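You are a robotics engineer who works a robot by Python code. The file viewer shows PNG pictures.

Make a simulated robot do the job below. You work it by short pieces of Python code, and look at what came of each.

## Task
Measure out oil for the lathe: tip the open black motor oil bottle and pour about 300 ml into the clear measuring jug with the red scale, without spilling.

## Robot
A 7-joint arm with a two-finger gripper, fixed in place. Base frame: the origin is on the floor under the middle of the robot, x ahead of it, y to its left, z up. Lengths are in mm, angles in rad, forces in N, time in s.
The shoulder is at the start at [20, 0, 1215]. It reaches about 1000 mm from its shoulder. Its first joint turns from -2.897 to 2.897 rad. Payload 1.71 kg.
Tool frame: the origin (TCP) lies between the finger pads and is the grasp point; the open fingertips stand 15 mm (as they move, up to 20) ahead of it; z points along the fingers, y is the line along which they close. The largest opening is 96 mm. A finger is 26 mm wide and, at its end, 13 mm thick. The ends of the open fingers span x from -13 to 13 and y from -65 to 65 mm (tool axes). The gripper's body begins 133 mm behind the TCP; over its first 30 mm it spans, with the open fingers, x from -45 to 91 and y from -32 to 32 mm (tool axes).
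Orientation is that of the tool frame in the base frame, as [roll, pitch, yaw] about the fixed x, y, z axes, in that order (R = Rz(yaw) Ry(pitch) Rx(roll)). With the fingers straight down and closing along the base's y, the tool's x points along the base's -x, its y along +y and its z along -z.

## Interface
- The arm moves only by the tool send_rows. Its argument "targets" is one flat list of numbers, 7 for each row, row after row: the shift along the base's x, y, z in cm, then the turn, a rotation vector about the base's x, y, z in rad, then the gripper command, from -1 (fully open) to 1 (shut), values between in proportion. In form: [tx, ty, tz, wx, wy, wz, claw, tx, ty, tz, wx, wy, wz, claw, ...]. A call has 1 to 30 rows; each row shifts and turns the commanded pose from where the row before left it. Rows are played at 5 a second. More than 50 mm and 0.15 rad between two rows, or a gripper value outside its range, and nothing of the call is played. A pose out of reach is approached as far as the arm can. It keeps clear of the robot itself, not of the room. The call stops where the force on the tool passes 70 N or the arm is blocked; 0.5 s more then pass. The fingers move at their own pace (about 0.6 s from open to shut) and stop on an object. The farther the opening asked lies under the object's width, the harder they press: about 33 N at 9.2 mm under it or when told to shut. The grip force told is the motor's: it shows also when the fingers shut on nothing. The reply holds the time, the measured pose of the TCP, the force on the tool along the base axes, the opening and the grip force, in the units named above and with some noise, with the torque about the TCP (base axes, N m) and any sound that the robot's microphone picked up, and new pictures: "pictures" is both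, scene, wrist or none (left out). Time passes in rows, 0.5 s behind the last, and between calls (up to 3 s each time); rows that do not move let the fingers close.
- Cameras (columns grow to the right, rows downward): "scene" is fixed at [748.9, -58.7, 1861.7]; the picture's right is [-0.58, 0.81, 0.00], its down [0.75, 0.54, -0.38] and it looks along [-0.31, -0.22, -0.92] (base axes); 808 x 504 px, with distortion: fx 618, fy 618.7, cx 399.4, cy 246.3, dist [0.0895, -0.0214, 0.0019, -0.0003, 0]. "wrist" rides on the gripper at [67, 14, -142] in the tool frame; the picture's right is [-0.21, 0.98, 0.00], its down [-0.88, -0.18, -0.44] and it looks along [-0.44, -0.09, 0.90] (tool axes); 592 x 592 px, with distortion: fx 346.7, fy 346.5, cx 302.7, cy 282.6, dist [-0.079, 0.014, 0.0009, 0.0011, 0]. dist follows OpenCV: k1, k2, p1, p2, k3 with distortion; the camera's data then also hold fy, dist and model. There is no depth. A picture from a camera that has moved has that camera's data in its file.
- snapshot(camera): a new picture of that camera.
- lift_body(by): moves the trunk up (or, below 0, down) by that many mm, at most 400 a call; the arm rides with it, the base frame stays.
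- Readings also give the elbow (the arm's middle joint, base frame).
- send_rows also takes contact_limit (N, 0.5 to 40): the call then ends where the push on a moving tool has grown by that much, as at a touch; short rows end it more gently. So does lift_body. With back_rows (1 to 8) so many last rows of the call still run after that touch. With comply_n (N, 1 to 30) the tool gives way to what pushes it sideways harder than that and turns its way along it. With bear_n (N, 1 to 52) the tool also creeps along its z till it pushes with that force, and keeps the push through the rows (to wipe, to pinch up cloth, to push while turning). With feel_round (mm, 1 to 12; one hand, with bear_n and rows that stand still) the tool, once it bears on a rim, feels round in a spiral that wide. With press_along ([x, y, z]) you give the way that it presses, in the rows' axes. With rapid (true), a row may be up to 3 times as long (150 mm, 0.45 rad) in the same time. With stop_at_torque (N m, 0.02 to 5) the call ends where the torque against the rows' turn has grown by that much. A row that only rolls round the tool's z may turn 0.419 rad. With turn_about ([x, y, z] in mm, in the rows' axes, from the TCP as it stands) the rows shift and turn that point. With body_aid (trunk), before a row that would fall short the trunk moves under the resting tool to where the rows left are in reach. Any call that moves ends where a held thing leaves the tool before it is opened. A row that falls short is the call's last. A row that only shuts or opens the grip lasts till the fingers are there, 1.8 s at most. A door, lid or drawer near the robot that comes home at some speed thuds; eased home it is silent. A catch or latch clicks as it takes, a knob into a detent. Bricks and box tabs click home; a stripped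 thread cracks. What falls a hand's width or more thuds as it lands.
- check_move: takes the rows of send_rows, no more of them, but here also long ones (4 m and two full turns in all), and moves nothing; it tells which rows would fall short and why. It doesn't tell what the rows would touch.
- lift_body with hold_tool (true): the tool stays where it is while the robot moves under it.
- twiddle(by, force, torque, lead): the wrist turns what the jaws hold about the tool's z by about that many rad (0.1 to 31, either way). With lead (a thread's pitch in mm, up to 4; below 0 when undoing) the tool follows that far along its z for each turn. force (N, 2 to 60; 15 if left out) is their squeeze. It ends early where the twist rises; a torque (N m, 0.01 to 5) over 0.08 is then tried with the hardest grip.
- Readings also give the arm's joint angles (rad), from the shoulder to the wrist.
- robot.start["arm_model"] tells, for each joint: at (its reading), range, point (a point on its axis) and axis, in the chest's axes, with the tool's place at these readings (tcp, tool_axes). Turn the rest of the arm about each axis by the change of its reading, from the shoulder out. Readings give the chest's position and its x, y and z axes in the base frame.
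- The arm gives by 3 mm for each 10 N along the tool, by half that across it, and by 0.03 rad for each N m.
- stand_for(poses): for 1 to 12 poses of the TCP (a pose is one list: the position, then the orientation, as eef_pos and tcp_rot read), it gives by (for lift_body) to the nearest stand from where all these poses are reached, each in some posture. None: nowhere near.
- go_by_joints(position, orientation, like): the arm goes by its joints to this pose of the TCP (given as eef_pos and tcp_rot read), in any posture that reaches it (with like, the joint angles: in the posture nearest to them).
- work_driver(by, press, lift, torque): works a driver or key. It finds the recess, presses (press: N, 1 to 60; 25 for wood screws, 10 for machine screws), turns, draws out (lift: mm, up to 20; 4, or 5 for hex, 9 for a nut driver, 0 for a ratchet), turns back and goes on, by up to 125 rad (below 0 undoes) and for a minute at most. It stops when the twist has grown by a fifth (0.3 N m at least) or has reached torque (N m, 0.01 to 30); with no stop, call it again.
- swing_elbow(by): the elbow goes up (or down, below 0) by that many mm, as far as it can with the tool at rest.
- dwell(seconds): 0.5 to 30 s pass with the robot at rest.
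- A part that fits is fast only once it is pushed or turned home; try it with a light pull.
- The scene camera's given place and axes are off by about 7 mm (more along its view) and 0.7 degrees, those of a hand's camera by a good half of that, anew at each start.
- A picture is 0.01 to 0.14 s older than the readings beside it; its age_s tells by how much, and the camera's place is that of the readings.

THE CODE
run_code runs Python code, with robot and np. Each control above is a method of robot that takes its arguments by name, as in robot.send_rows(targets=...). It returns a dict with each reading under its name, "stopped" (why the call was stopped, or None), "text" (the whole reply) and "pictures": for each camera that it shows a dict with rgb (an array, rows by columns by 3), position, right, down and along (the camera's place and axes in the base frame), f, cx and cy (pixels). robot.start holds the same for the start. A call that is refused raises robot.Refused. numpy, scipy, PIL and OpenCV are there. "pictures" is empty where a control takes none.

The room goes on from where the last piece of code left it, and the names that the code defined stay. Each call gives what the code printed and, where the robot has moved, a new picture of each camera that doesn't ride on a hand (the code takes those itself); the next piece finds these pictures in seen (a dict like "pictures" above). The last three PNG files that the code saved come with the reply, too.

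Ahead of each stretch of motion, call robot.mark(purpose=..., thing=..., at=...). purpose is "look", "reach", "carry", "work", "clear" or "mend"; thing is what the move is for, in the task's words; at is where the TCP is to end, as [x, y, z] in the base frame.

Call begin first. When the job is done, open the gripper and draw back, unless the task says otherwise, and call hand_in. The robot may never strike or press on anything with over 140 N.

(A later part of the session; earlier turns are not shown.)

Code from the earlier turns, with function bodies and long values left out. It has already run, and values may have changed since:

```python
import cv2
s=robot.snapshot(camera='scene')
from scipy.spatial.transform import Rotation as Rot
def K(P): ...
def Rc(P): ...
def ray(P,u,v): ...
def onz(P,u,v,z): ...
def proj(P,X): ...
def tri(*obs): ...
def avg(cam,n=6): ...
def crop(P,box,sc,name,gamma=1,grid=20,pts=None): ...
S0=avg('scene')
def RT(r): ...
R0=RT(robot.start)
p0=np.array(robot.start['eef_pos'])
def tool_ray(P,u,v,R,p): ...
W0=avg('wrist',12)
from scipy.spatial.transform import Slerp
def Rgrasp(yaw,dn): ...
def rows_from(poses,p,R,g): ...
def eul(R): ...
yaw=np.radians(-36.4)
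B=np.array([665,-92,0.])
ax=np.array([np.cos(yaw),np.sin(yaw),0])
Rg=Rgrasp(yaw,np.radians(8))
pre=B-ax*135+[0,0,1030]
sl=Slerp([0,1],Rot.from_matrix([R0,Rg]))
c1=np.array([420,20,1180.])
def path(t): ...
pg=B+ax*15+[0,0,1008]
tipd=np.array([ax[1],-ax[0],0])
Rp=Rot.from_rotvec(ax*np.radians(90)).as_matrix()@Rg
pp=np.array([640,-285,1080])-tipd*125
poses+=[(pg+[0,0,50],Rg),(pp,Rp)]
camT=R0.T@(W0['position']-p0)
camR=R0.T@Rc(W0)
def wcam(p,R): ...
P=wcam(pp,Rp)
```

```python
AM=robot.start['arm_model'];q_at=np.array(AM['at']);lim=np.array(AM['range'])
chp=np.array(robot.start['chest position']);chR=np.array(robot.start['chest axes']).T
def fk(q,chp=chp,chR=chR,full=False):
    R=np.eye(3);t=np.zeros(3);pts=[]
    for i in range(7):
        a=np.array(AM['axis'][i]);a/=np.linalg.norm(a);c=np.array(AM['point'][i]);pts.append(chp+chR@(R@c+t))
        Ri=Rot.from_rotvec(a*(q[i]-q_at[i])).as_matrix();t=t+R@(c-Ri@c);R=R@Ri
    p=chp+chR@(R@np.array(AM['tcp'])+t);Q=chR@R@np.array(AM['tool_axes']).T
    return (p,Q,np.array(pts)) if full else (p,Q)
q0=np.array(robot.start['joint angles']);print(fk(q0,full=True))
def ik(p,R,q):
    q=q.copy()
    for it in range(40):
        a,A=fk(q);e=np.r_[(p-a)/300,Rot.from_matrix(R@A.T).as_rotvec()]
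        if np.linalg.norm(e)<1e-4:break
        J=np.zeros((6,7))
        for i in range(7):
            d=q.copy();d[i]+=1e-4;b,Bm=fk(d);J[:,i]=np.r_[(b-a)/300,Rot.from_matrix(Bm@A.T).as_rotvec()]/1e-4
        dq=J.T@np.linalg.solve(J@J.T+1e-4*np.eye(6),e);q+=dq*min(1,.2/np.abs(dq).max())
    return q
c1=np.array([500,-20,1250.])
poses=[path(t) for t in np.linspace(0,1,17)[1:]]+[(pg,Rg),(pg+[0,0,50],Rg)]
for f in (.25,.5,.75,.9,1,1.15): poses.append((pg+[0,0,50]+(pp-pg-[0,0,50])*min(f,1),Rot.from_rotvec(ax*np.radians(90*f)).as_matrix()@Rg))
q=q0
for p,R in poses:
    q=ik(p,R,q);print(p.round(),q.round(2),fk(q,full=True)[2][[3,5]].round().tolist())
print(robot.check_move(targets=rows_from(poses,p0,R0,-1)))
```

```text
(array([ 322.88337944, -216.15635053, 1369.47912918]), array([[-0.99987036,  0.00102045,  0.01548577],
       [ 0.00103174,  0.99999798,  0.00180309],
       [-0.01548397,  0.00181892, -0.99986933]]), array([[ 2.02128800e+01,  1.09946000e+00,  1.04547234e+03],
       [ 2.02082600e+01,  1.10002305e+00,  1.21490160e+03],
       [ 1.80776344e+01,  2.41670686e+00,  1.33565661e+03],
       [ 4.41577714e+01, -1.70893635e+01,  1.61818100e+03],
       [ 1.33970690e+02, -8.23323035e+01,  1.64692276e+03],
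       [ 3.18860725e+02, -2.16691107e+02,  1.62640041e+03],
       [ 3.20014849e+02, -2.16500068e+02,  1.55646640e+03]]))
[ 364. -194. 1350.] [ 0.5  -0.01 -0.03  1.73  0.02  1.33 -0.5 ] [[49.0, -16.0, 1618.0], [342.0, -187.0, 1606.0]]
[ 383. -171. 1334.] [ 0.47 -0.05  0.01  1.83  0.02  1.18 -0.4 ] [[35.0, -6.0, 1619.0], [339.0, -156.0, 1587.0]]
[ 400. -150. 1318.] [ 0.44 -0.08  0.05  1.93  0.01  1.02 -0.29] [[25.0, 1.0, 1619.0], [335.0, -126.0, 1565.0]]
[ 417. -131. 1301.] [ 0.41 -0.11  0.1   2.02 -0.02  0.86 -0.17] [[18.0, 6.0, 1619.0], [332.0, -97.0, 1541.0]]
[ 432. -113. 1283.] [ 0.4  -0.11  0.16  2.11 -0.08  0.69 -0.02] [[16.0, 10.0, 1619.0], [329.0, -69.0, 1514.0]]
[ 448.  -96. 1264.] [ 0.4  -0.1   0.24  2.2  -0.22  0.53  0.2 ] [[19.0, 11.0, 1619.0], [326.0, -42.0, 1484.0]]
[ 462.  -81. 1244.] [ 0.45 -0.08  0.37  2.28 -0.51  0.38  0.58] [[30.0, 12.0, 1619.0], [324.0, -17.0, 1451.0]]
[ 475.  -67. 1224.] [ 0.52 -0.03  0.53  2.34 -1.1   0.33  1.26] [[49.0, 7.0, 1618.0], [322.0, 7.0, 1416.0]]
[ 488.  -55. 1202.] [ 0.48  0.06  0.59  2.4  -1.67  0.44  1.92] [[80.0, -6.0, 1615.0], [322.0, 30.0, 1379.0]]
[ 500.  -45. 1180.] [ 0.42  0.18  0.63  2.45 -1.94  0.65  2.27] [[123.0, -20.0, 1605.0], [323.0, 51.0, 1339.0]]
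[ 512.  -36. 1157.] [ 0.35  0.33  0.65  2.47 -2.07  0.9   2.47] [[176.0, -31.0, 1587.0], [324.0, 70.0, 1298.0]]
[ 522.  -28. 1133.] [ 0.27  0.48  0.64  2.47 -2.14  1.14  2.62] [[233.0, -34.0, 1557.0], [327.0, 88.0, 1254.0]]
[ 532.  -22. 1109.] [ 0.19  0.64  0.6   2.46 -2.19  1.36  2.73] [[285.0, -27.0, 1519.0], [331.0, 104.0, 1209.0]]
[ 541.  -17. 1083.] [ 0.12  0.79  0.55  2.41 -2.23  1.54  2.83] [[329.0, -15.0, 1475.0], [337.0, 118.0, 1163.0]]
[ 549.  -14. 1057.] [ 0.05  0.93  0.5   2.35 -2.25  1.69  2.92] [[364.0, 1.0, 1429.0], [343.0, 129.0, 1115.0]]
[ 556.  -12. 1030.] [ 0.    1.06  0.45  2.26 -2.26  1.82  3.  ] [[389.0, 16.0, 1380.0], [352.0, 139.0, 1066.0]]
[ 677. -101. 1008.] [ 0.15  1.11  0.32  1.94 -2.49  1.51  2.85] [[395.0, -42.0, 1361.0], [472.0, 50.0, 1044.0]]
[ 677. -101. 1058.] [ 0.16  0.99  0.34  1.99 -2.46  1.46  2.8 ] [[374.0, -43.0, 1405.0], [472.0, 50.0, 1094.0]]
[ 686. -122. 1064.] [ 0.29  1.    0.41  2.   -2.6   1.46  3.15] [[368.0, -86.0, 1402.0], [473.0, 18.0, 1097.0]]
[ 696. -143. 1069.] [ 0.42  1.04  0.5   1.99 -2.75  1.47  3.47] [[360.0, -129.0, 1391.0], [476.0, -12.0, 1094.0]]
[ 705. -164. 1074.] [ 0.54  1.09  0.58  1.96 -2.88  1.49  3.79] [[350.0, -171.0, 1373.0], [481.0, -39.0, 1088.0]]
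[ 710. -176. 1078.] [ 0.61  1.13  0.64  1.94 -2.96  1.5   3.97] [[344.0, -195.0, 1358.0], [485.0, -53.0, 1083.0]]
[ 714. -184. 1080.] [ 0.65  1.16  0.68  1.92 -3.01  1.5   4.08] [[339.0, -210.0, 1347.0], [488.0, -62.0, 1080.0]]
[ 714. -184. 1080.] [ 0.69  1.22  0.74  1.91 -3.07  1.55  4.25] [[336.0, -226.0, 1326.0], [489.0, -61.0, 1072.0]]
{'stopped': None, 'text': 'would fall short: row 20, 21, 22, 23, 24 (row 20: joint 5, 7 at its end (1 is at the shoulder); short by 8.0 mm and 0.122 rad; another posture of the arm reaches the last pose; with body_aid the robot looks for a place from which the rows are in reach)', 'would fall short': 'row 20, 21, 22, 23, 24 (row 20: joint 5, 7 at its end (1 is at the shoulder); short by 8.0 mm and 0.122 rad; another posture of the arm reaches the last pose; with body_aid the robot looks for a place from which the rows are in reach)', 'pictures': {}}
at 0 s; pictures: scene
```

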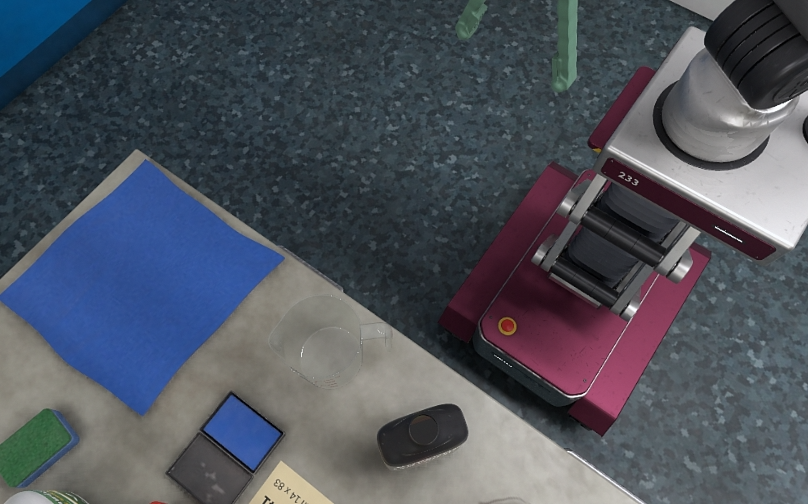

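```python
AM['tcp']=list(chR.T@(p0-chp));AM['tool_axes']=(chR.T@R0).T.tolist()
pA=np.array([505,5,1125.]);RA=Rgrasp(np.radians(-38),np.radians(28))
qA=ik(pA,RA,np.array([0.0,0.7,0.2,2.4,0.8,-1.3,-0.4]));print(qA.round(2))
for t in np.linspace(0,1,9):
    a,A,pts=fk(q0+(qA-q0)*t,full=True);print(a.round(),A[:,2].round(2),pts[5].round())
P=wcam(pA,RA);print(proj(P,[[665,-92,888],[665,-92,1120],[640,-285,888],[640,-285,1025]]).round().tolist())
q=qA
for p,R in poses[15:]:
    q=ik(p,R,q);print(p.round(),q.round(2),fk(q,full=True)[2][[3,5]].round().tolist())
```

```text
[-0.13  0.54  0.42  2.44  1.25 -1.22 -0.28]
[ 345. -218. 1364.] [-0.  0. -1.] [ 319. -217. 1626.]
[ 452. -170. 1317.] [ 0.22  0.04 -0.98] [ 370. -181. 1567.]
[ 537. -111. 1279.] [ 0.4   0.1  -0.91] [ 407. -135. 1508.]
[ 594.  -55. 1246.] [ 0.55  0.12 -0.83] [ 428.  -82. 1449.]
[ 623.  -13. 1212.] [ 0.65  0.08 -0.75] [ 433.  -26. 1393.]
[ 626.   13. 1176.] [ 0.72 -0.03 -0.7 ] [ 422.   30. 1342.]
[ 603.   21. 1144.] [ 0.74 -0.18 -0.65] [ 397.   80. 1296.]
[ 560.   16. 1124.] [ 0.72 -0.36 -0.59] [ 360.  123. 1257.]
[ 505.    5. 1125.] [ 0.7  -0.54 -0.47] [ 314.  156. 1225.]
[[298.0, 57.0], [341.0, 275.0], [186.0, 135.0], [202.0, 232.0]]
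[ 556.  -12. 1030.] [-0.24  1.07  0.2   2.24  0.98 -1.68  0.03] [[379.0, 95.0, 1375.0], [345.0, 146.0, 1041.0]]
[ 677. -101. 1008.] [-0.07  1.13  0.07  1.92  0.74 -1.42 -0.11] [[400.0, 30.0, 1351.0], [466.0, 57.0, 1019.0]]
[ 677. -101. 1058.] [-0.07  1.01  0.07  1.98  0.76 -1.38 -0.15] [[381.0, 28.0, 1396.0], [466.0, 57.0, 1069.0]]
[ 686. -122. 1064.] [ 0.05  1.01  0.15  1.97  0.64 -1.39  0.2 ] [[380.0, -11.0, 1398.0], [473.0, 32.0, 1074.0]]
[ 696. -143. 1069.] [ 0.17  1.01  0.23  1.96  0.52 -1.42  0.53] [[378.0, -50.0, 1397.0], [480.0, 8.0, 1078.0]]
[ 705. -164. 1074.] [ 0.28  1.03  0.32  1.93  0.41 -1.45  0.85] [[373.0, -89.0, 1391.0], [487.0, -15.0, 1080.0]]
[ 710. -176. 1078.] [ 0.35  1.04  0.38  1.92  0.35 -1.46  1.04] [[369.0, -112.0, 1386.0], [492.0, -28.0, 1081.0]]
[ 714. -184. 1080.] [ 0.4   1.06  0.42  1.9   0.31 -1.47  1.16] [[365.0, -127.0, 1382.0], [496.0, -37.0, 1082.0]]
[ 714. -184. 1080.] [ 0.45  1.08  0.48  1.9   0.27 -1.52  1.34] [[363.0, -144.0, 1373.0], [496.0, -37.0, 1079.0]]
at 0 s; pictures: none, as the robot has not moved
```

```python
pA=np.array([515,5,1135.]);RA=Rgrasp(np.radians(-37),np.radians(32))
qA=ik(pA,RA,np.array([0.0,0.7,0.2,2.4,0.8,-1.3,-0.4]));print(qA.round(2))
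robot.mark(purpose='reach',thing='black motor oil bottle',at=[float(x) for x in pg])
r=robot.go_by_joints(position=pA.tolist(),orientation=eul(RA),like=qA.tolist());print(r['text'])
rA=r
W1=avg('wrist',8)
crop(W1,(0,0,592,592),2,'w1.png',0.8,50)
```

```text
[-0.09  0.47  0.41  2.41  1.28 -1.09 -0.4 ]
t: 4.8
eef_pos: [515.8, 5.4, 1134.9]
tcp_rot: [3.139, 1.013, 2.492]
contact_force: [0.1, -0.4, 0.4]
ft_torque: [-0.03, 0.02, 0.0]
gripper_width: 95.9
grip_force: 0.0
joint angles: [-0.093, 0.375, 0.386, 2.431, 1.304, -1.023, -0.436]
elbow: [201.1, 31.7, 1577.6]
trunk travel left (down, up): [-294.0, 91.0]
chest position: [20.3, 1.2, 1214.4]
chest axes: [[0.9999, -0.0002, -0.0164], [0.0002, 1.0, 0.0], [0.0164, 0.0, 0.9999]]
at 5 s; pictures: scene, w1.png
```

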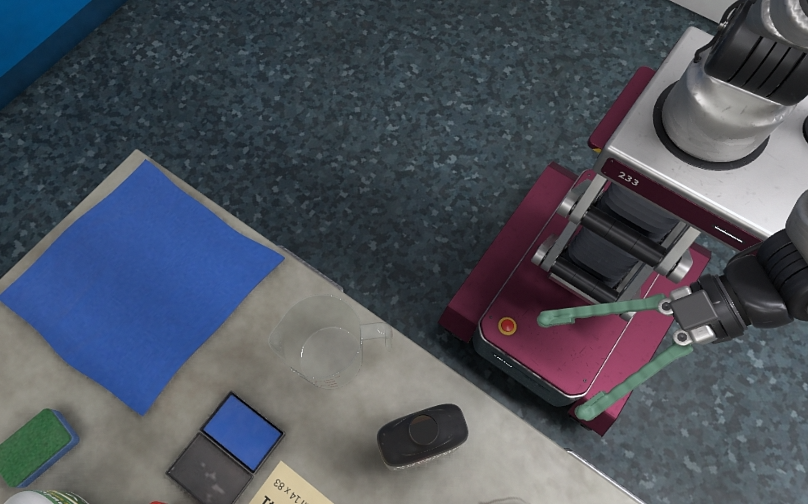

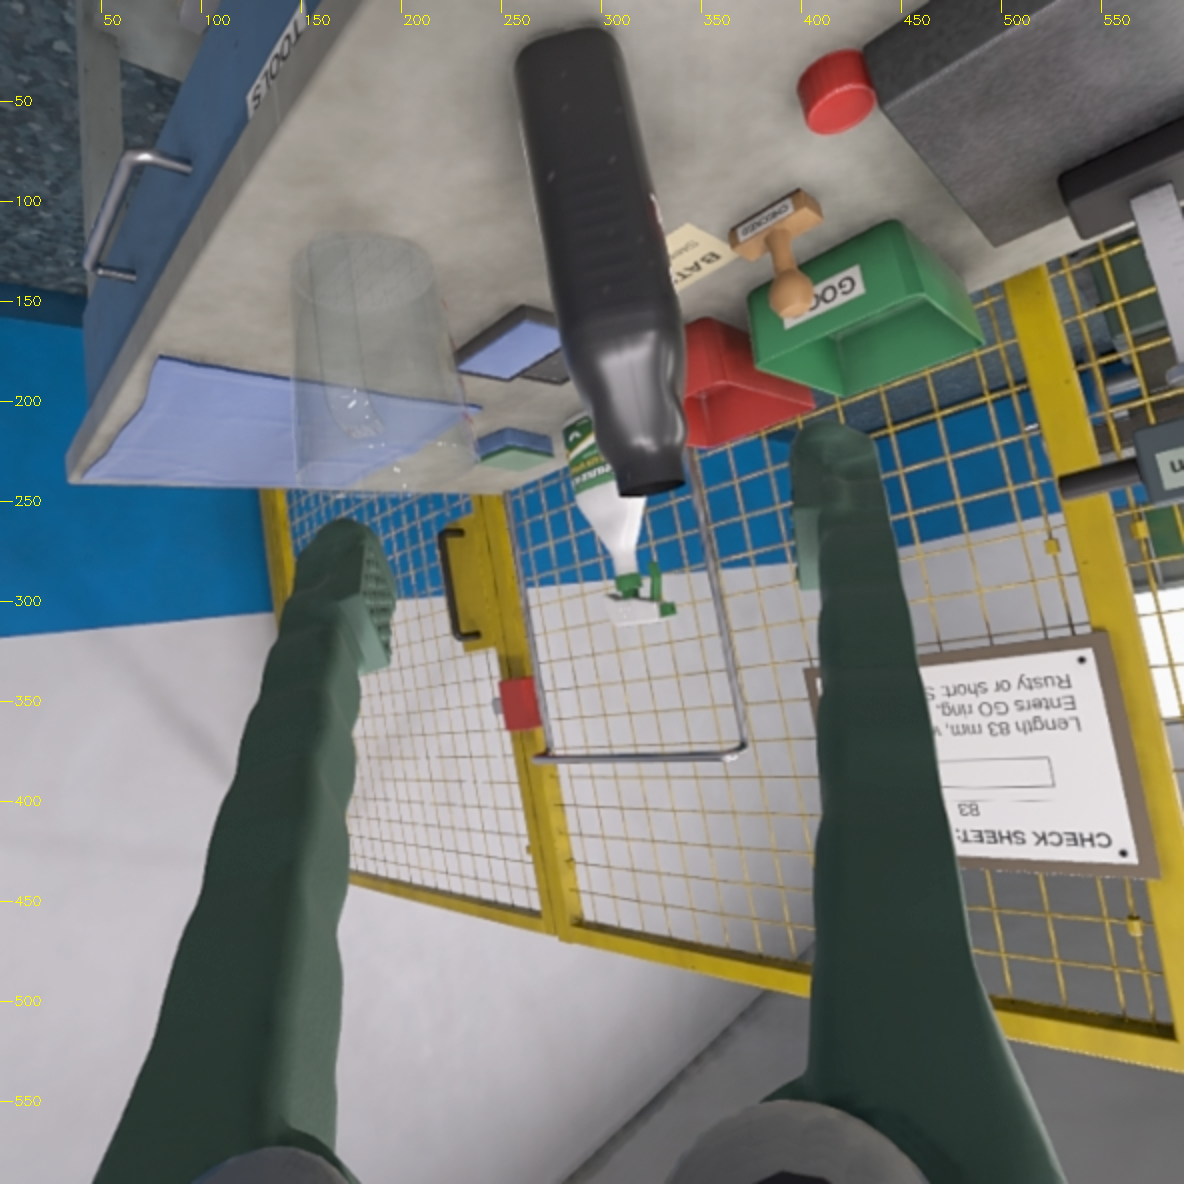

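```python
S1=avg('scene',8)
crop(W1,(20,100,300,260),5,'a.png',1,20)
crop(W1,(240,0,450,260),5,'b.png',0.8,20)
crop(S1,(520,270,760,440),6,'c.png',0.8,20)
```

```text
at 5 s; pictures: a.png, b.png, c.png
```

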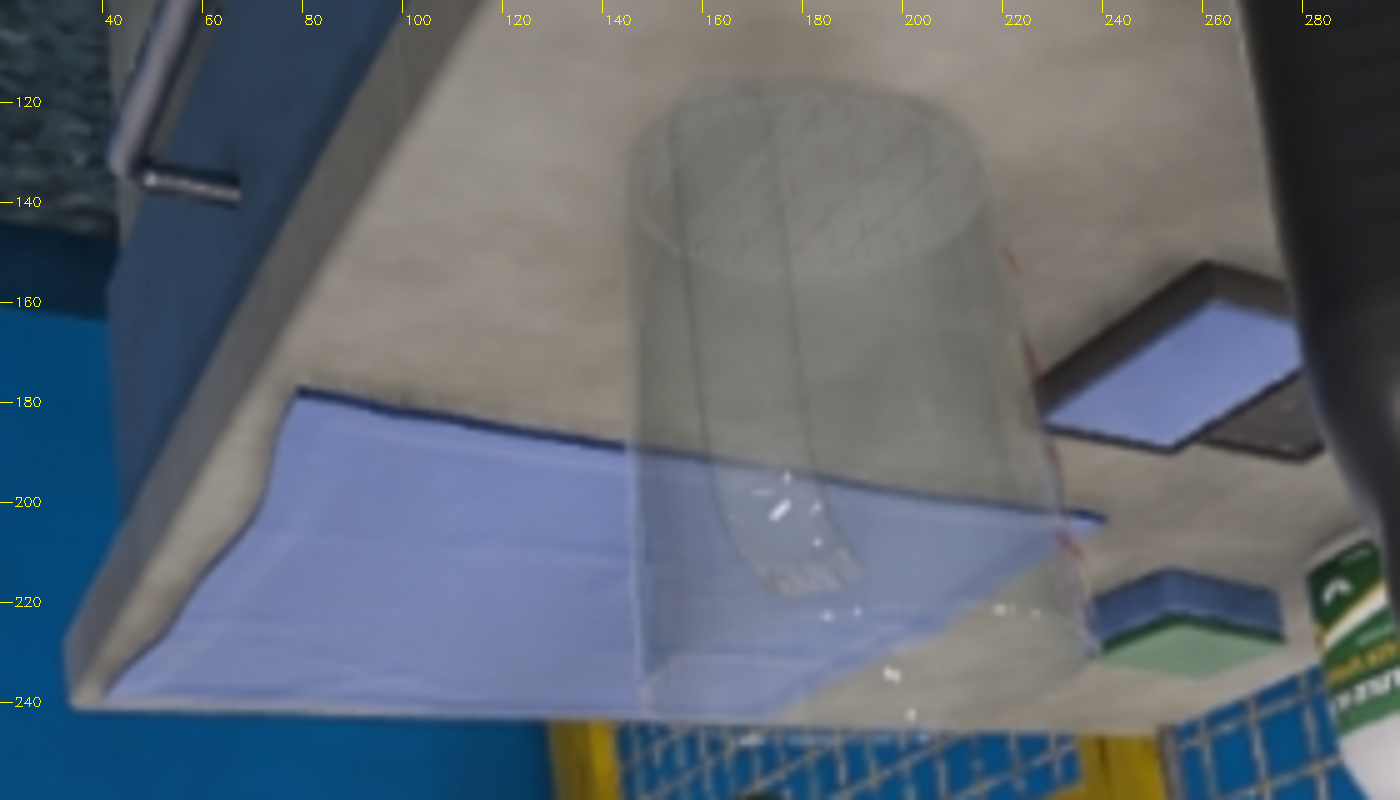

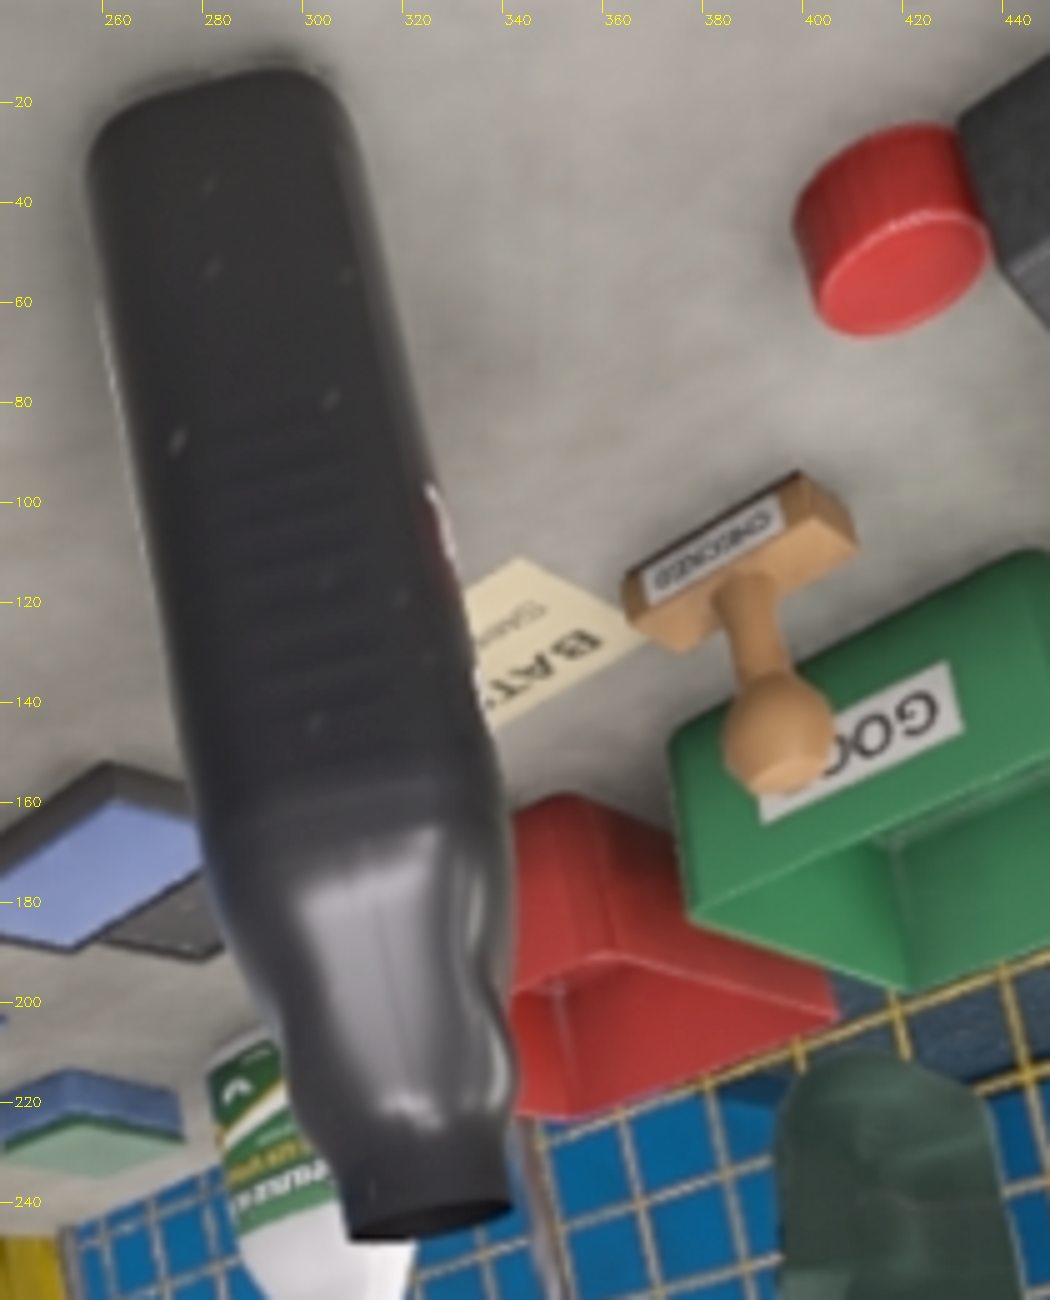

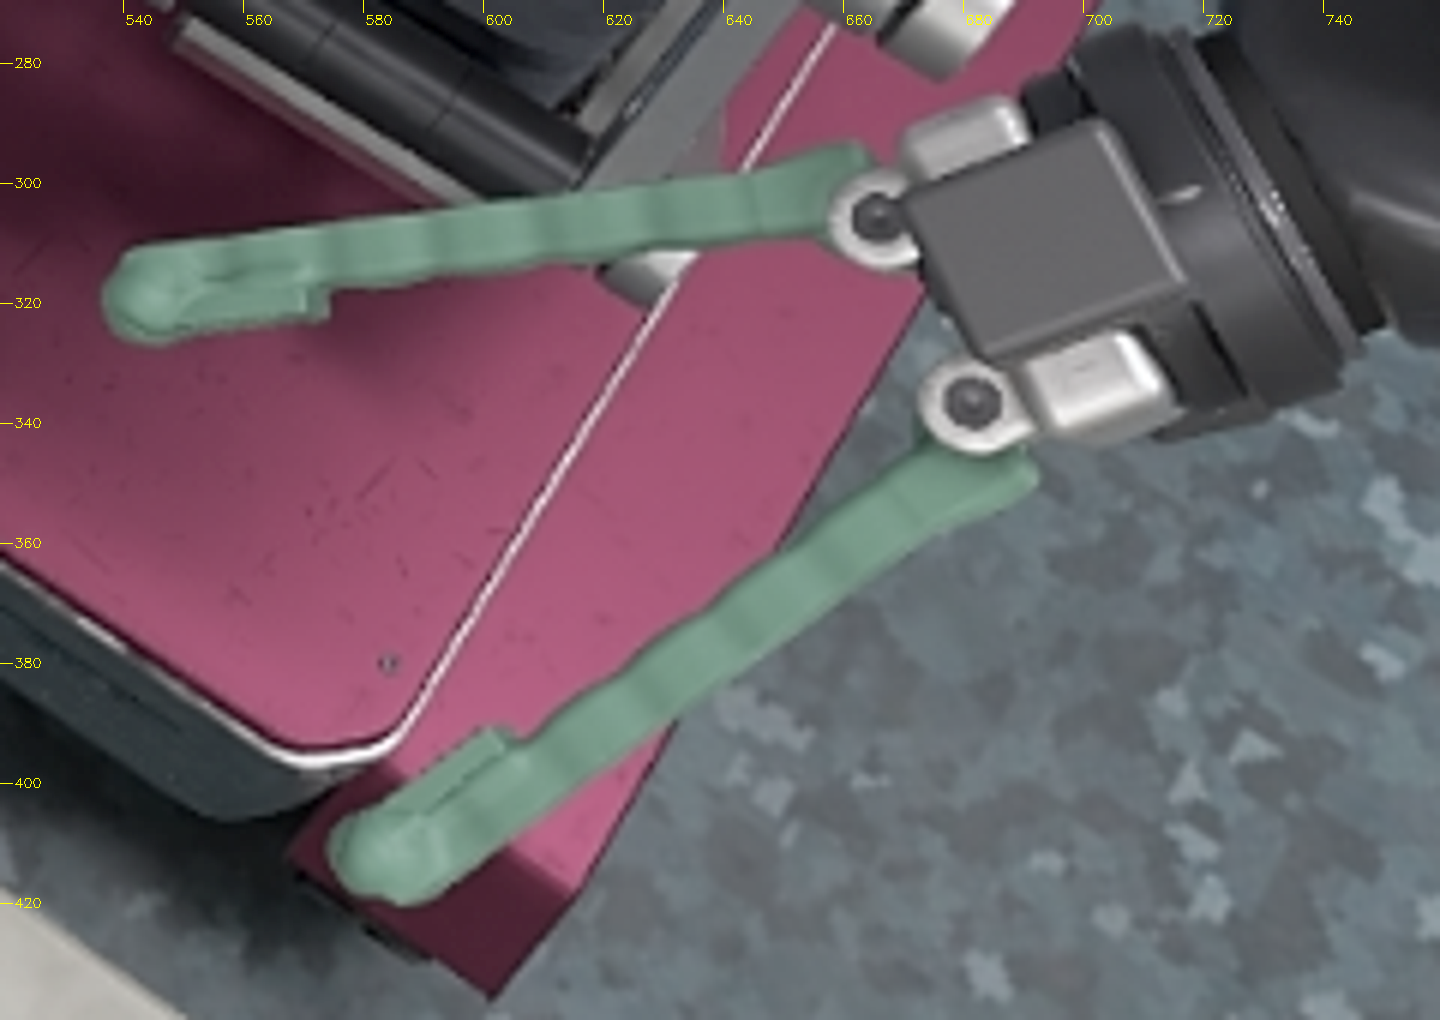

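```python
crop(S0,(0,370,340,504),4,'a.png',1,20)
crop(S0,(0,140,300,320),4,'b.png',1,20)
crop(W0,(40,270,400,480),4,'c.png',0.9,20)
```

```text
at 5 s; pictures: a.png, b.png, c.png
```

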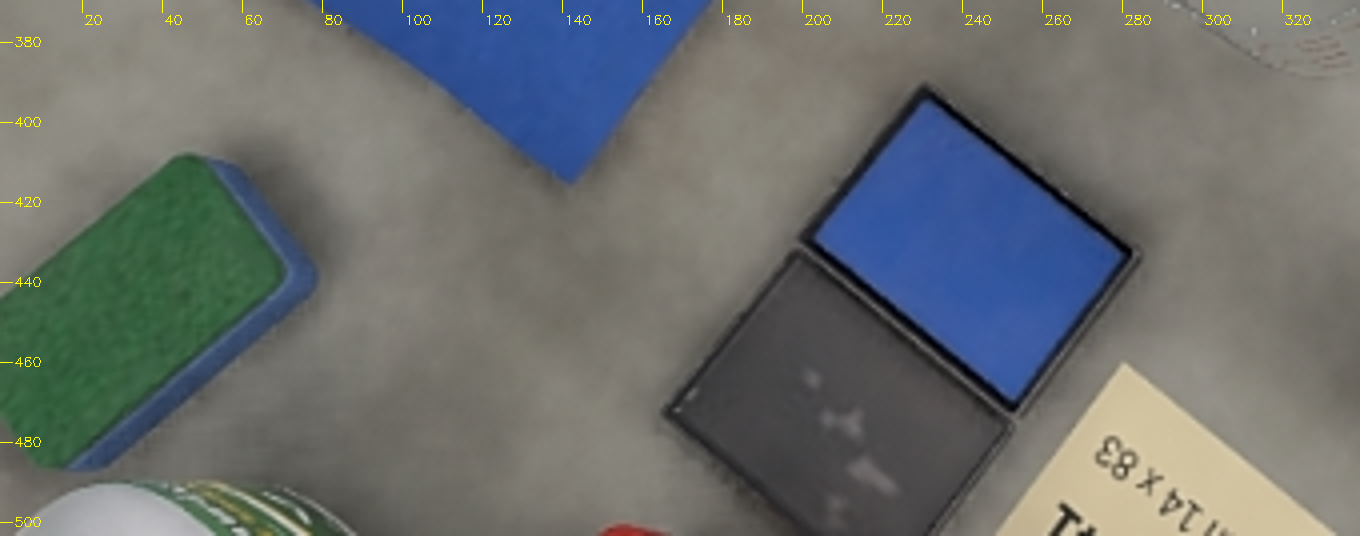

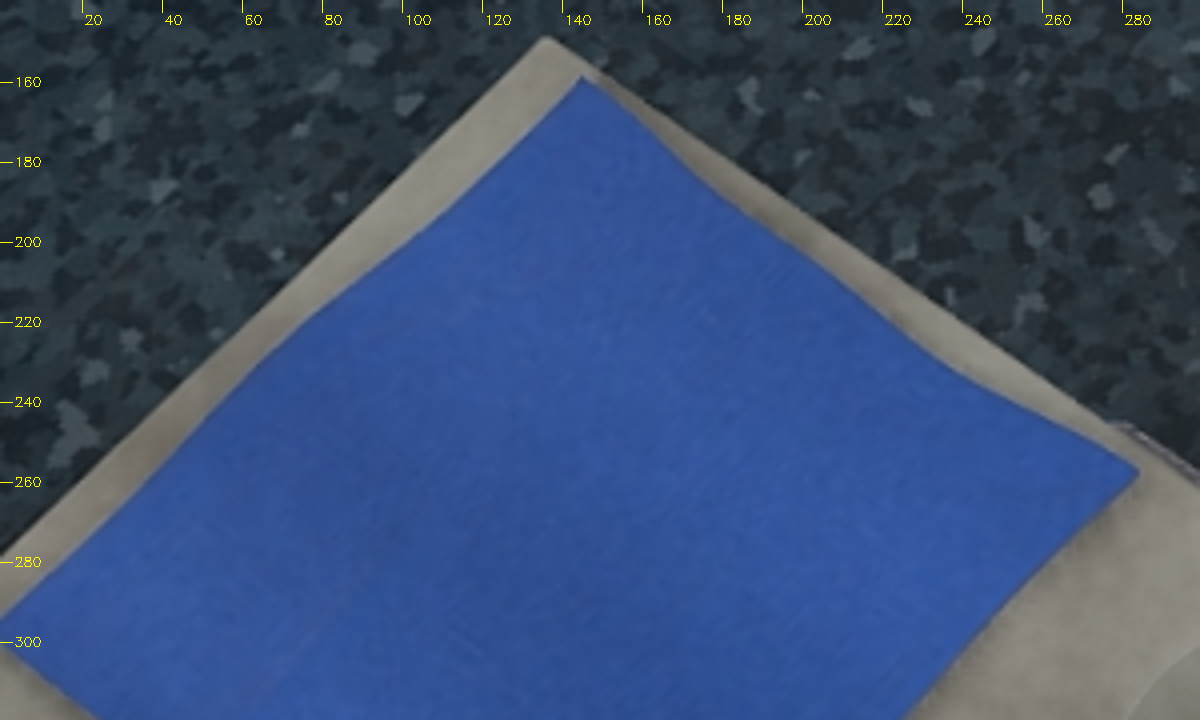

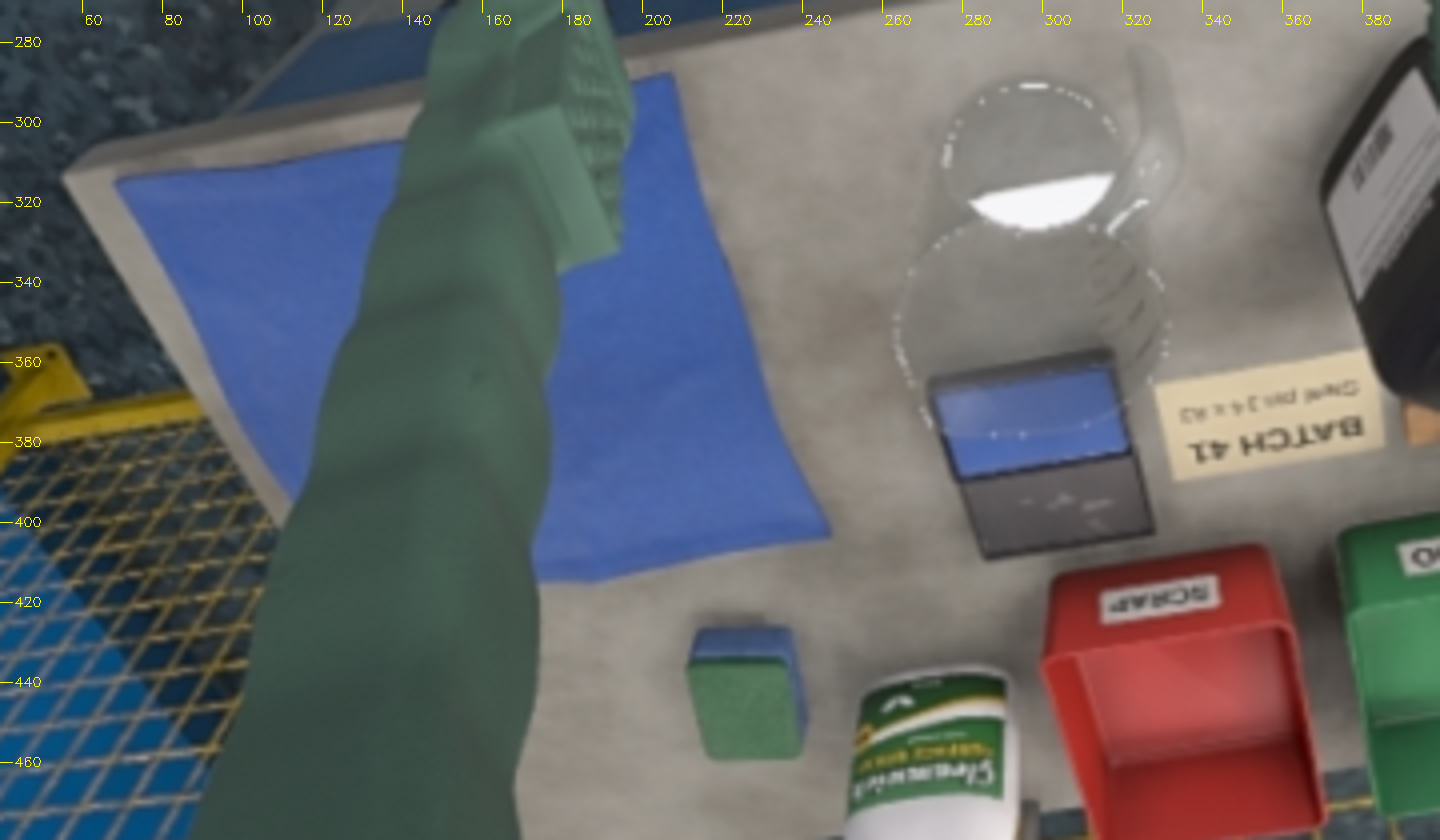

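```python
from scipy.optimize import least_squares
p1=np.array(rA['eef_pos']);R1=RT(rA)
views={'S':(S0,None),'W0':(W0,(p0,R0)),'W1':(W1,(p1,R1))}
feat={'tc':{'S':(136,148.3),'W0':(55.3,314),'W1':(34,241.5)},
'c1':{'S':(145,158.2),'W0':(68.3,315),'W1':(40,239)},
'c2':{'S':(284.3,257.5),'W0':(207.6,288.2),'W1':(79,178.5)},
'c3':{'S':(142,415.7),'W0':(247.3,404),'W1':(241,204)},
'iA':{'S':(231,394),'W0':(272.8,368),'W1':(228,183.7)},
'iB':{'S':(279.5,433.3),'W0':(316.5,361.2),'W1':(262.8,159.5)},
'iC':{'S':(252.5,470.5),'W0':(321.3,382)},
'iD':{'S':(202.7,428.7),'W0':(279.3,389),'W1':(253.7,188.8)},
'n1':{'S':(280.5,460),'W0':(327.8,365.8)},
'n2':{'W0':(382,356.7),'W1':(343.5,111)},
'mouth':{'S':(423.3,429),'W1':(325.5,244)},
'lid':{'S':(165,472.3),'W0':(285.3,409.5),'W1':(280,192.3)},
'es':{'S':(507.7,325.5),'W0':(331,93.5)}}
def corr(P,d):
    Q=dict(P);M=Rc(P);Q['position']=P['position']+M@d[:3];M=M@Rot.from_rotvec(d[3:]).as_matrix();Q['right'],Q['down'],Q['along']=M.T;return Q
def BA():
    names=list(feat);X0=np.array([tri(*[(views[k][0],*uv) for k,uv in feat[n].items()])[0] for n in names])
    def res(x):
        ds,dw=x[:6],x[6:12];zt=x[12];fb=x[13:15];fp=x[15:18];X=x[18:].reshape(-1,3)
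        C={k:corr(v[0],ds if v[1] is None else dw) for k,v in views.items()}
        o=[ds[:3]/[4,4,7],ds[3:]/.007,dw[:3]/2.5,dw[3:]/.004]
        for n,Xi in zip(names,X):
            for k,uv in feat[n].items(): o.append((proj(C[k],Xi)[0]-uv)/.6)
            if n in('tc','n1','n2'):o.append([(Xi[2]-zt)/1])
            if n in('c1','c2','c3'):o.append([(Xi[2]-zt-3)/1.5])
        for sg,b,pr,w in((-1,(545,319),(574,322.5),(194,332)),(1,(583,411.5),(601.5,391),(400,295))):
            o.append((proj(C['S'],p1+R1@[0,sg*fb[0],fb[1]])[0]-b)/1)
            o.append((proj(C['S'],p1+R1@[fp[0],sg*fp[1],fp[2]])[0]-pr)/1.5)
            o.append((proj(C['W1'],p1+R1@[fp[0],sg*fp[1],fp[2]])[0]-w)/2)
        o.append([(fb[1]-5)/2,fp[0]/4])
        return np.concatenate(o)
    s=least_squares(res,np.r_[np.zeros(12),888,57,5,0,42,-30,X0.ravel()],x_scale='jac')
    x=s.x;print('cost',s.cost,len(s.fun),'ds',x[:6].round(4),'dw',x[6:12].round(4),'zt',x[12].round(1),x[13:18].round(1))
    for n,Xi in zip(names,x[18:].reshape(-1,3)):print(n,Xi.round(1))
    return x
x=BA();ds,dw,zt=x[:6],x[6:12],x[12]
cS,cW0,cW1=corr(S0,ds),corr(W0,dw),corr(W1,dw)
print('jug bottom',tri((cS,330.5,357.5),(cW0,297.5,309),(cW1,181.5,136)))
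print('jug top',tri((cS,319.5,336),(cW0,297.5,353),(cW1,193,235)))
```

```text
cost 12.71073965556329 100 ds [-2.0119e+00 -2.2539e+00 -9.7511e+00 -3.7000e-03 -1.0700e-02 -1.3000e-03] dw [ 1.4999e+00 -2.0685e+00 -2.4330e-01  7.0000e-04  4.4000e-03 -2.6000e-03] zt 867.4 [ 56.6   4.2  -0.1  41.7 -26.1]
tc [ 549.4 -820.7  867.5]
c1 [ 556.2 -789.3  870.9]
c2 [ 557.8 -457.9  871. ]
c3 [ 887.  -465.9  871.2]
iA [ 784.1 -373.4  879.2]
iB [ 784.9 -272.7  878.5]
iC [ 847.8 -272.1  878.6]
iD [ 847.1 -373.4  879.7]
n1 [ 813.2 -249.7  867.2]
n2 [ 813.2 -120.8  866.7]
mouth [ 671.5  -90.5 1081.6]
lid [ 924.6 -377.6  873. ]
es [235.2 -92.7 240.5]
jug bottom (array([ 647.2, -286.1,  866.6]), [0.9, 0.6, 0.5])
jug top (array([ 647.1, -285.2, 1014.4]), [1.9, 1.7, 2.7])
at 5 s; pictures: none, as the robot has not moved
```

```python
B=np.array([671.5,-90.5,0]);J=np.array([647,-286,0.])
def ring(c,z,a,b=None,n=2,yaw=0,N=48):
    b=b or a;t=np.linspace(0,2*np.pi,N,endpoint=False)
    rr=(np.abs(np.cos(t))**n+np.abs(np.sin(t))**n)**(-1/n)
    u=a*rr*np.cos(t);v=b*rr*np.sin(t)
    return np.c_[c[0]+u*np.cos(yaw)-v*np.sin(yaw),c[1]+u*np.sin(yaw)+v*np.cos(yaw),np.full(N,z)]
g=cv2.cvtColor(S0['rgb'],cv2.COLOR_RGB2GRAY)[390:480,365:480]
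m=(cv2.resize(g,None,fx=4,fy=4,interpolation=cv2.INTER_CUBIC)<85).astype(np.uint8)
cn=max(cv2.findContours(m,cv2.RETR_EXTERNAL,cv2.CHAIN_APPROX_NONE)[0],key=len)[:,0]
pts=np.array([onz(cS,365+(u+.5)/4-.5,390+(v+.5)/4-.5,1020)[:2] for u,v in cn[::4]],np.float32)
print(cv2.minAreaRect(pts));M=cv2.moments(pts);print(M['m10']/M['m00'],M['m01']/M['m00'],np.degrees(.5*np.arctan2(2*M['mu11'],M['mu20']-M['mu02'])),M['m00'])
yaw=.5*np.arctan2(2*M['mu11'],M['mu20']-M['mu02'])
bp=np.vstack([ring(B,zt+4,58,29,4,yaw),ring(B,zt+150,58,29,4,yaw),ring(B,1081.6,18.5),ring(B,1064,18.5)])
jp=np.vstack([ring(J,zt+3,48),ring(J,1012,58)])
al=np.vstack([bp,jp])
crop(cW1,(130,0,360,260),5,'a.png',.8,20,al)
crop(cW0,(250,270,420,400),7,'b.png',.8,20,al)
crop(cS,(255,280,485,485),6,'c.png',.8,20,al)
```

```text
((681.75048828125, -97.71932983398438), (58.52385711669922, 143.13084411621094), 54.25406265258789)
677.5763554211301 -93.69862338423826 -33.1543794828234 7019.618961521774
at 5 s; pictures: a.png, b.png, c.png
```

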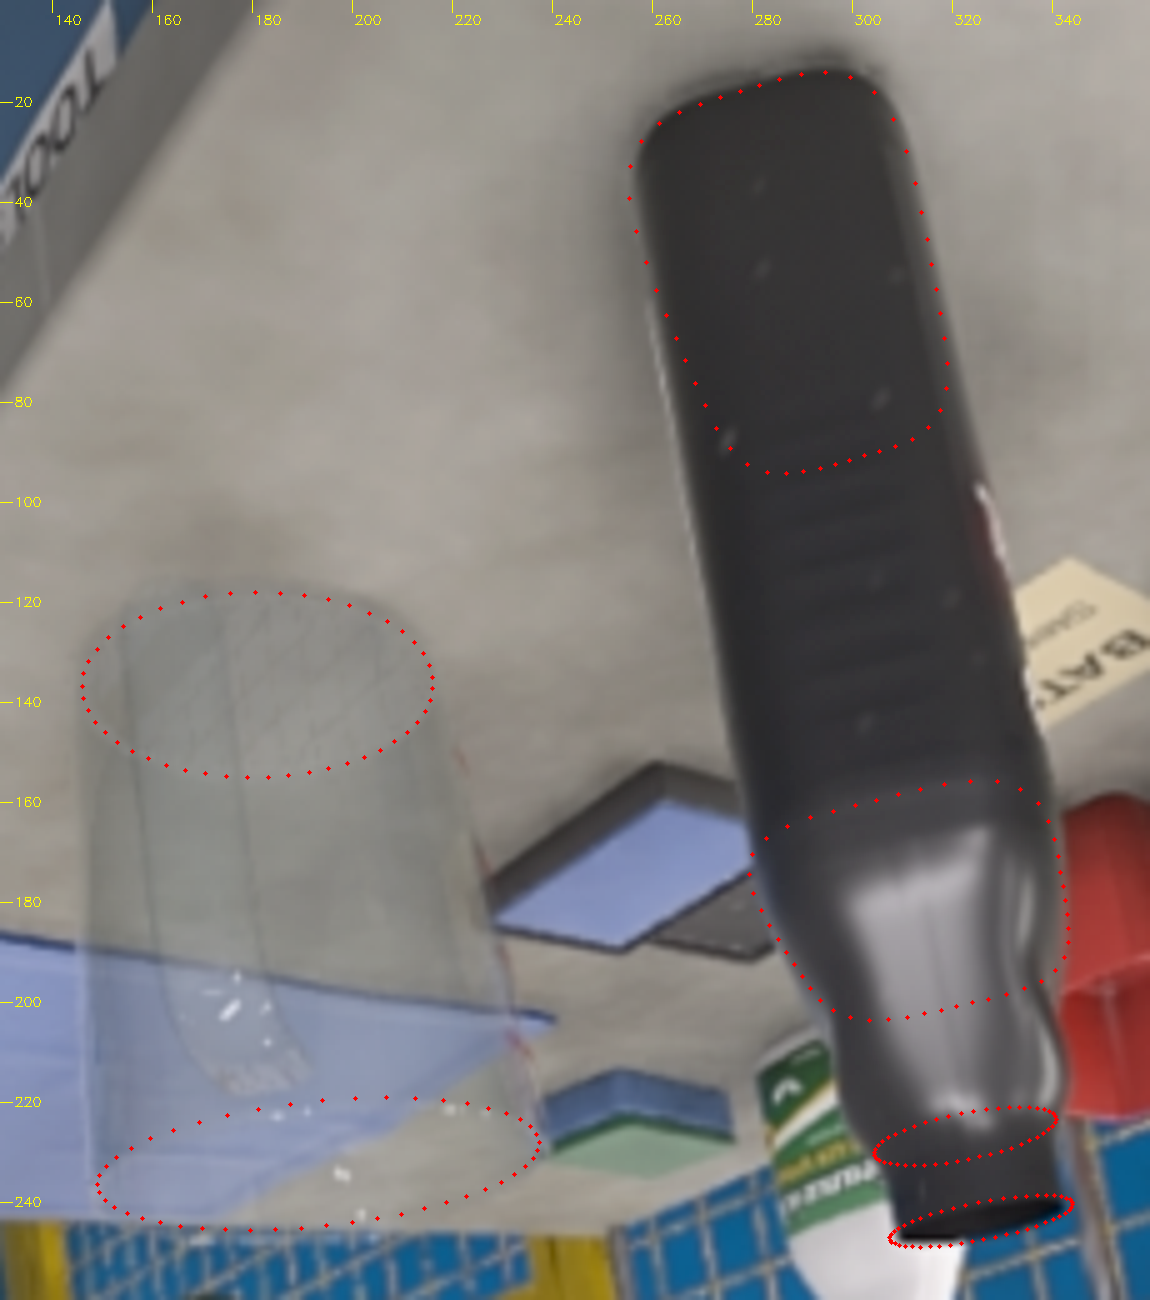

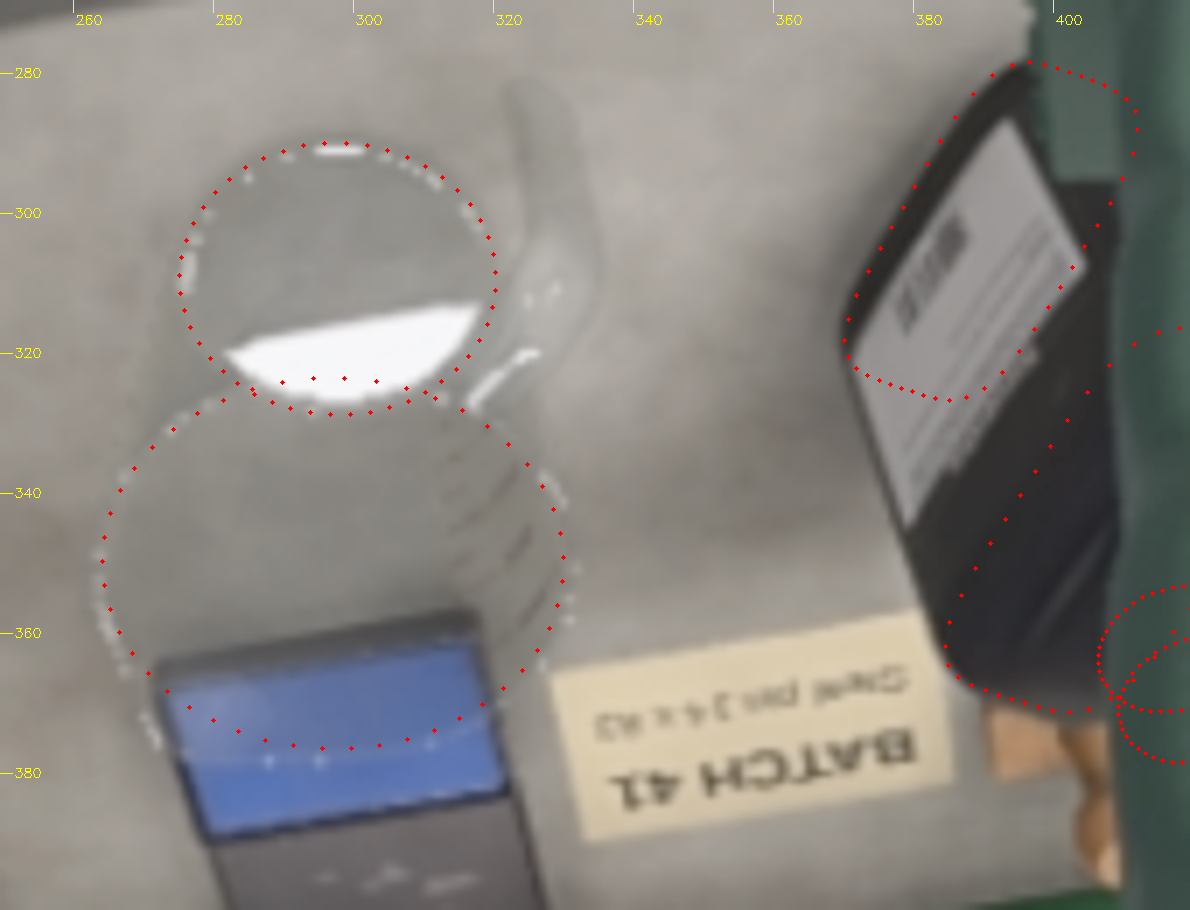

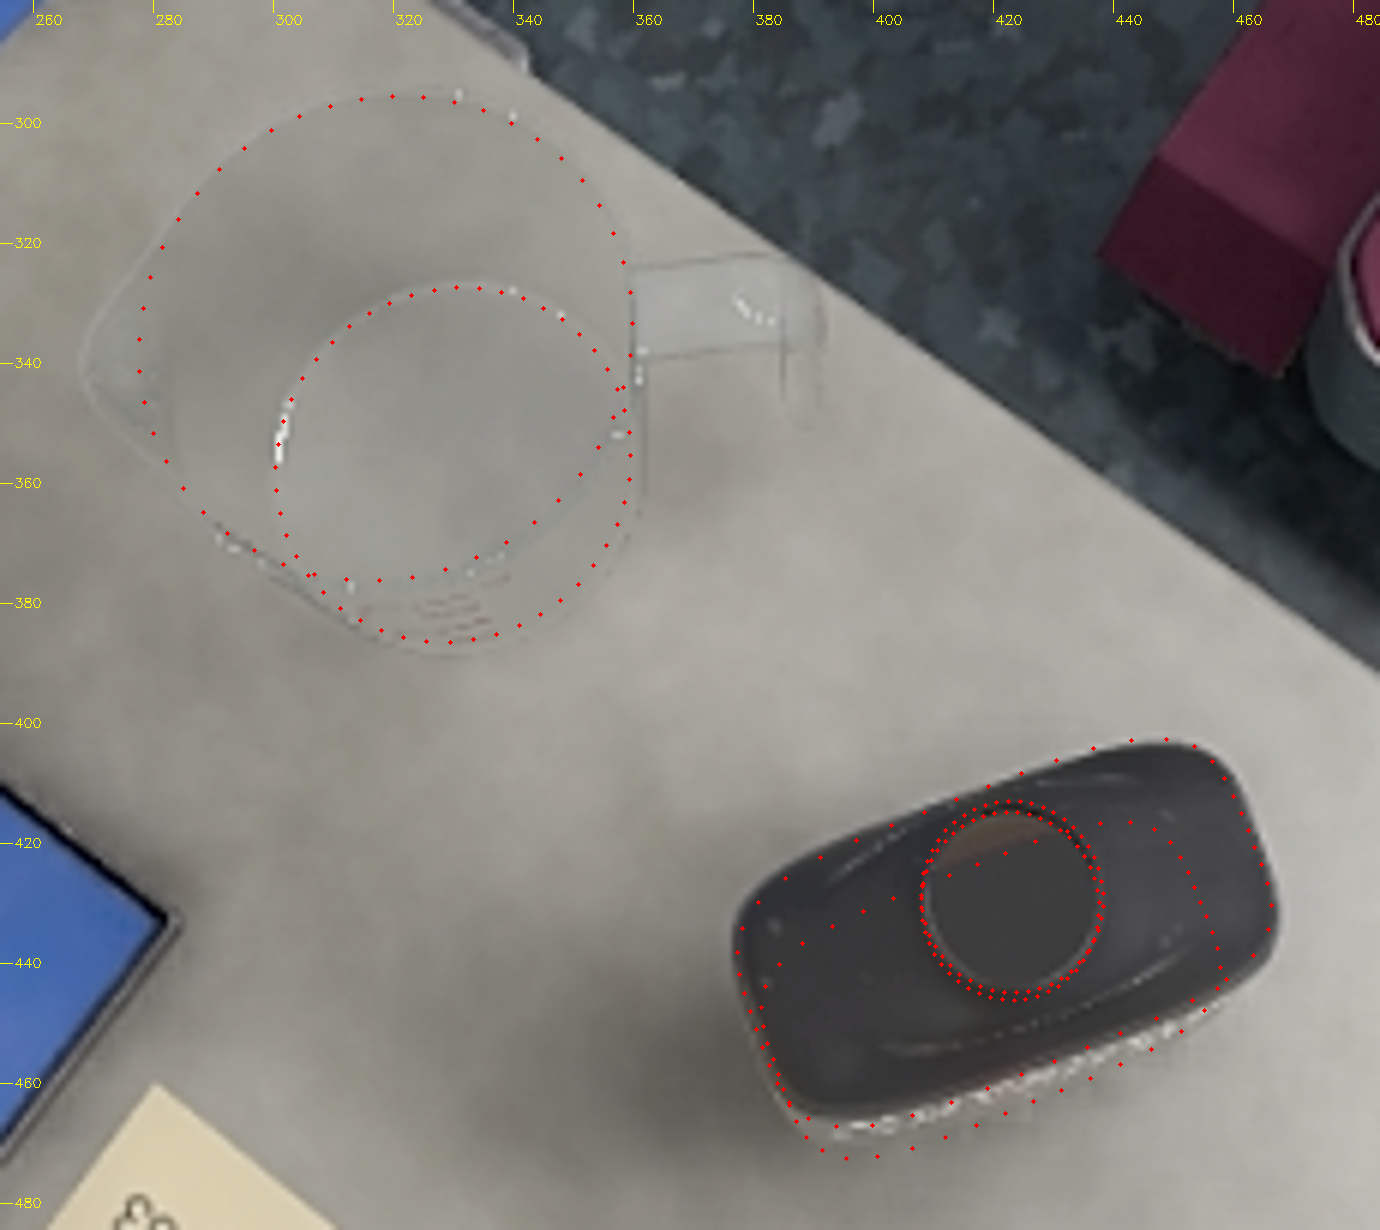

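```python
gg=S0['rgb'][390:480,365:480].astype(np.float32)
gg=cv2.resize(gg,None,fx=4,fy=4,interpolation=cv2.INTER_CUBIC)
m=((gg.mean(2)<68)&(gg[...,2]>gg[...,1]-3)).astype(np.uint8);m=cv2.morphologyEx(m,cv2.MORPH_OPEN,np.ones((9,9)))
cn=max(cv2.findContours(m,cv2.RETR_EXTERNAL,cv2.CHAIN_APPROX_NONE)[0],key=len)[:,0]
pts=np.array([onz(cS,365+(u+.5)/4-.5,390+(v+.5)/4-.5,1017)[:2] for u,v in cv2.convexHull(cn)[:,0]],np.float32)
M=cv2.moments(pts);yw=np.degrees(.5*np.arctan2(2*M['mu11'],M['mu20']-M['mu02']));print(cv2.minAreaRect(pts),M['m10']/M['m00'],M['m01']/M['m00'],yw)
yaw=np.radians(np.clip(yw,-35.5,-33));ax=np.array([np.cos(yaw),np.sin(yaw),0]);tipd=np.array([ax[1],-ax[0],0])
Rg=Rgrasp(yaw,np.radians(10))
pg=B+ax*20+[0,0,970]
pre=B-ax*100+[0,0,988]
cmd=[pA.copy(),RA.copy()]
def go(poses,g,**kw):
    r=robot.send_rows(targets=rows_from(poses,cmd[0],cmd[1],g),**kw)
    if r['stopped']: cmd[0],cmd[1]=np.array(r['eef_pos']),RT(r);print('STOPPED',r['stopped'])
    else: cmd[0],cmd[1]=np.array(poses[-1][0],float),poses[-1][1]
    return r
sl=Slerp([0,1],Rot.from_matrix([RA,Rg]));c=B-ax*175+[0,0,1010]
poses=[((1-t)**2*pA+2*t*(1-t)*c+t*t*pre,sl(t).as_matrix()) for t in (.08,.22,.38,.55,.72,.88,1)]
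print(robot.check_move(targets=rows_from(poses+[(pg,Rg)],*cmd,-1))['text'])
r=go(poses,-1);print(r['text']);rB=r
W2=avg('wrist',8);cW2=corr(W2,dw)
bp=np.vstack([ring(B,zt+4,58,28,4,yaw),ring(B,zt+105,58,28,4,yaw),ring(B,zt+150,58,28,4,yaw),ring(B,1081.6,17.5)])
jp=np.vstack([ring(J,zt+3,47),ring(J,1015,59)])
crop(cW2,(0,0,480,400),3,'a.png',.7,20,np.vstack([bp,jp]))
```

```text
((671.2728271484375, -90.6124038696289), (58.10166549682617, 118.30379486083984), 54.222068786621094) 670.7248248025194 -90.58028166870332 -36.37220674191378
every row is in reach
t: 6.7
eef_pos: [588.9, -29.4, 989.9]
tcp_rot: [-3.121, 1.396, 2.54]
contact_force: [-0.2, -0.3, -0.3]
ft_torque: [-0.02, 0.02, -0.01]
gripper_width: 95.9
grip_force: 0.1
joint angles: [-0.195, 1.063, 0.147, 2.213, 0.895, -1.588, 0.026]
elbow: [382.8, 75.2, 1376.1]
joints allow a turn about the tool's z of: [3.491, -5.585]
trunk travel left (down, up): [-294.0, 91.0]
chest position: [20.5, 1.3, 1214.6]
chest axes: [[0.9999, -0.0002, -0.0166], [0.0002, 1.0, -0.0002], [0.0166, 0.0002, 0.9999]]
at 7 s; pictures: scene, a.png
```

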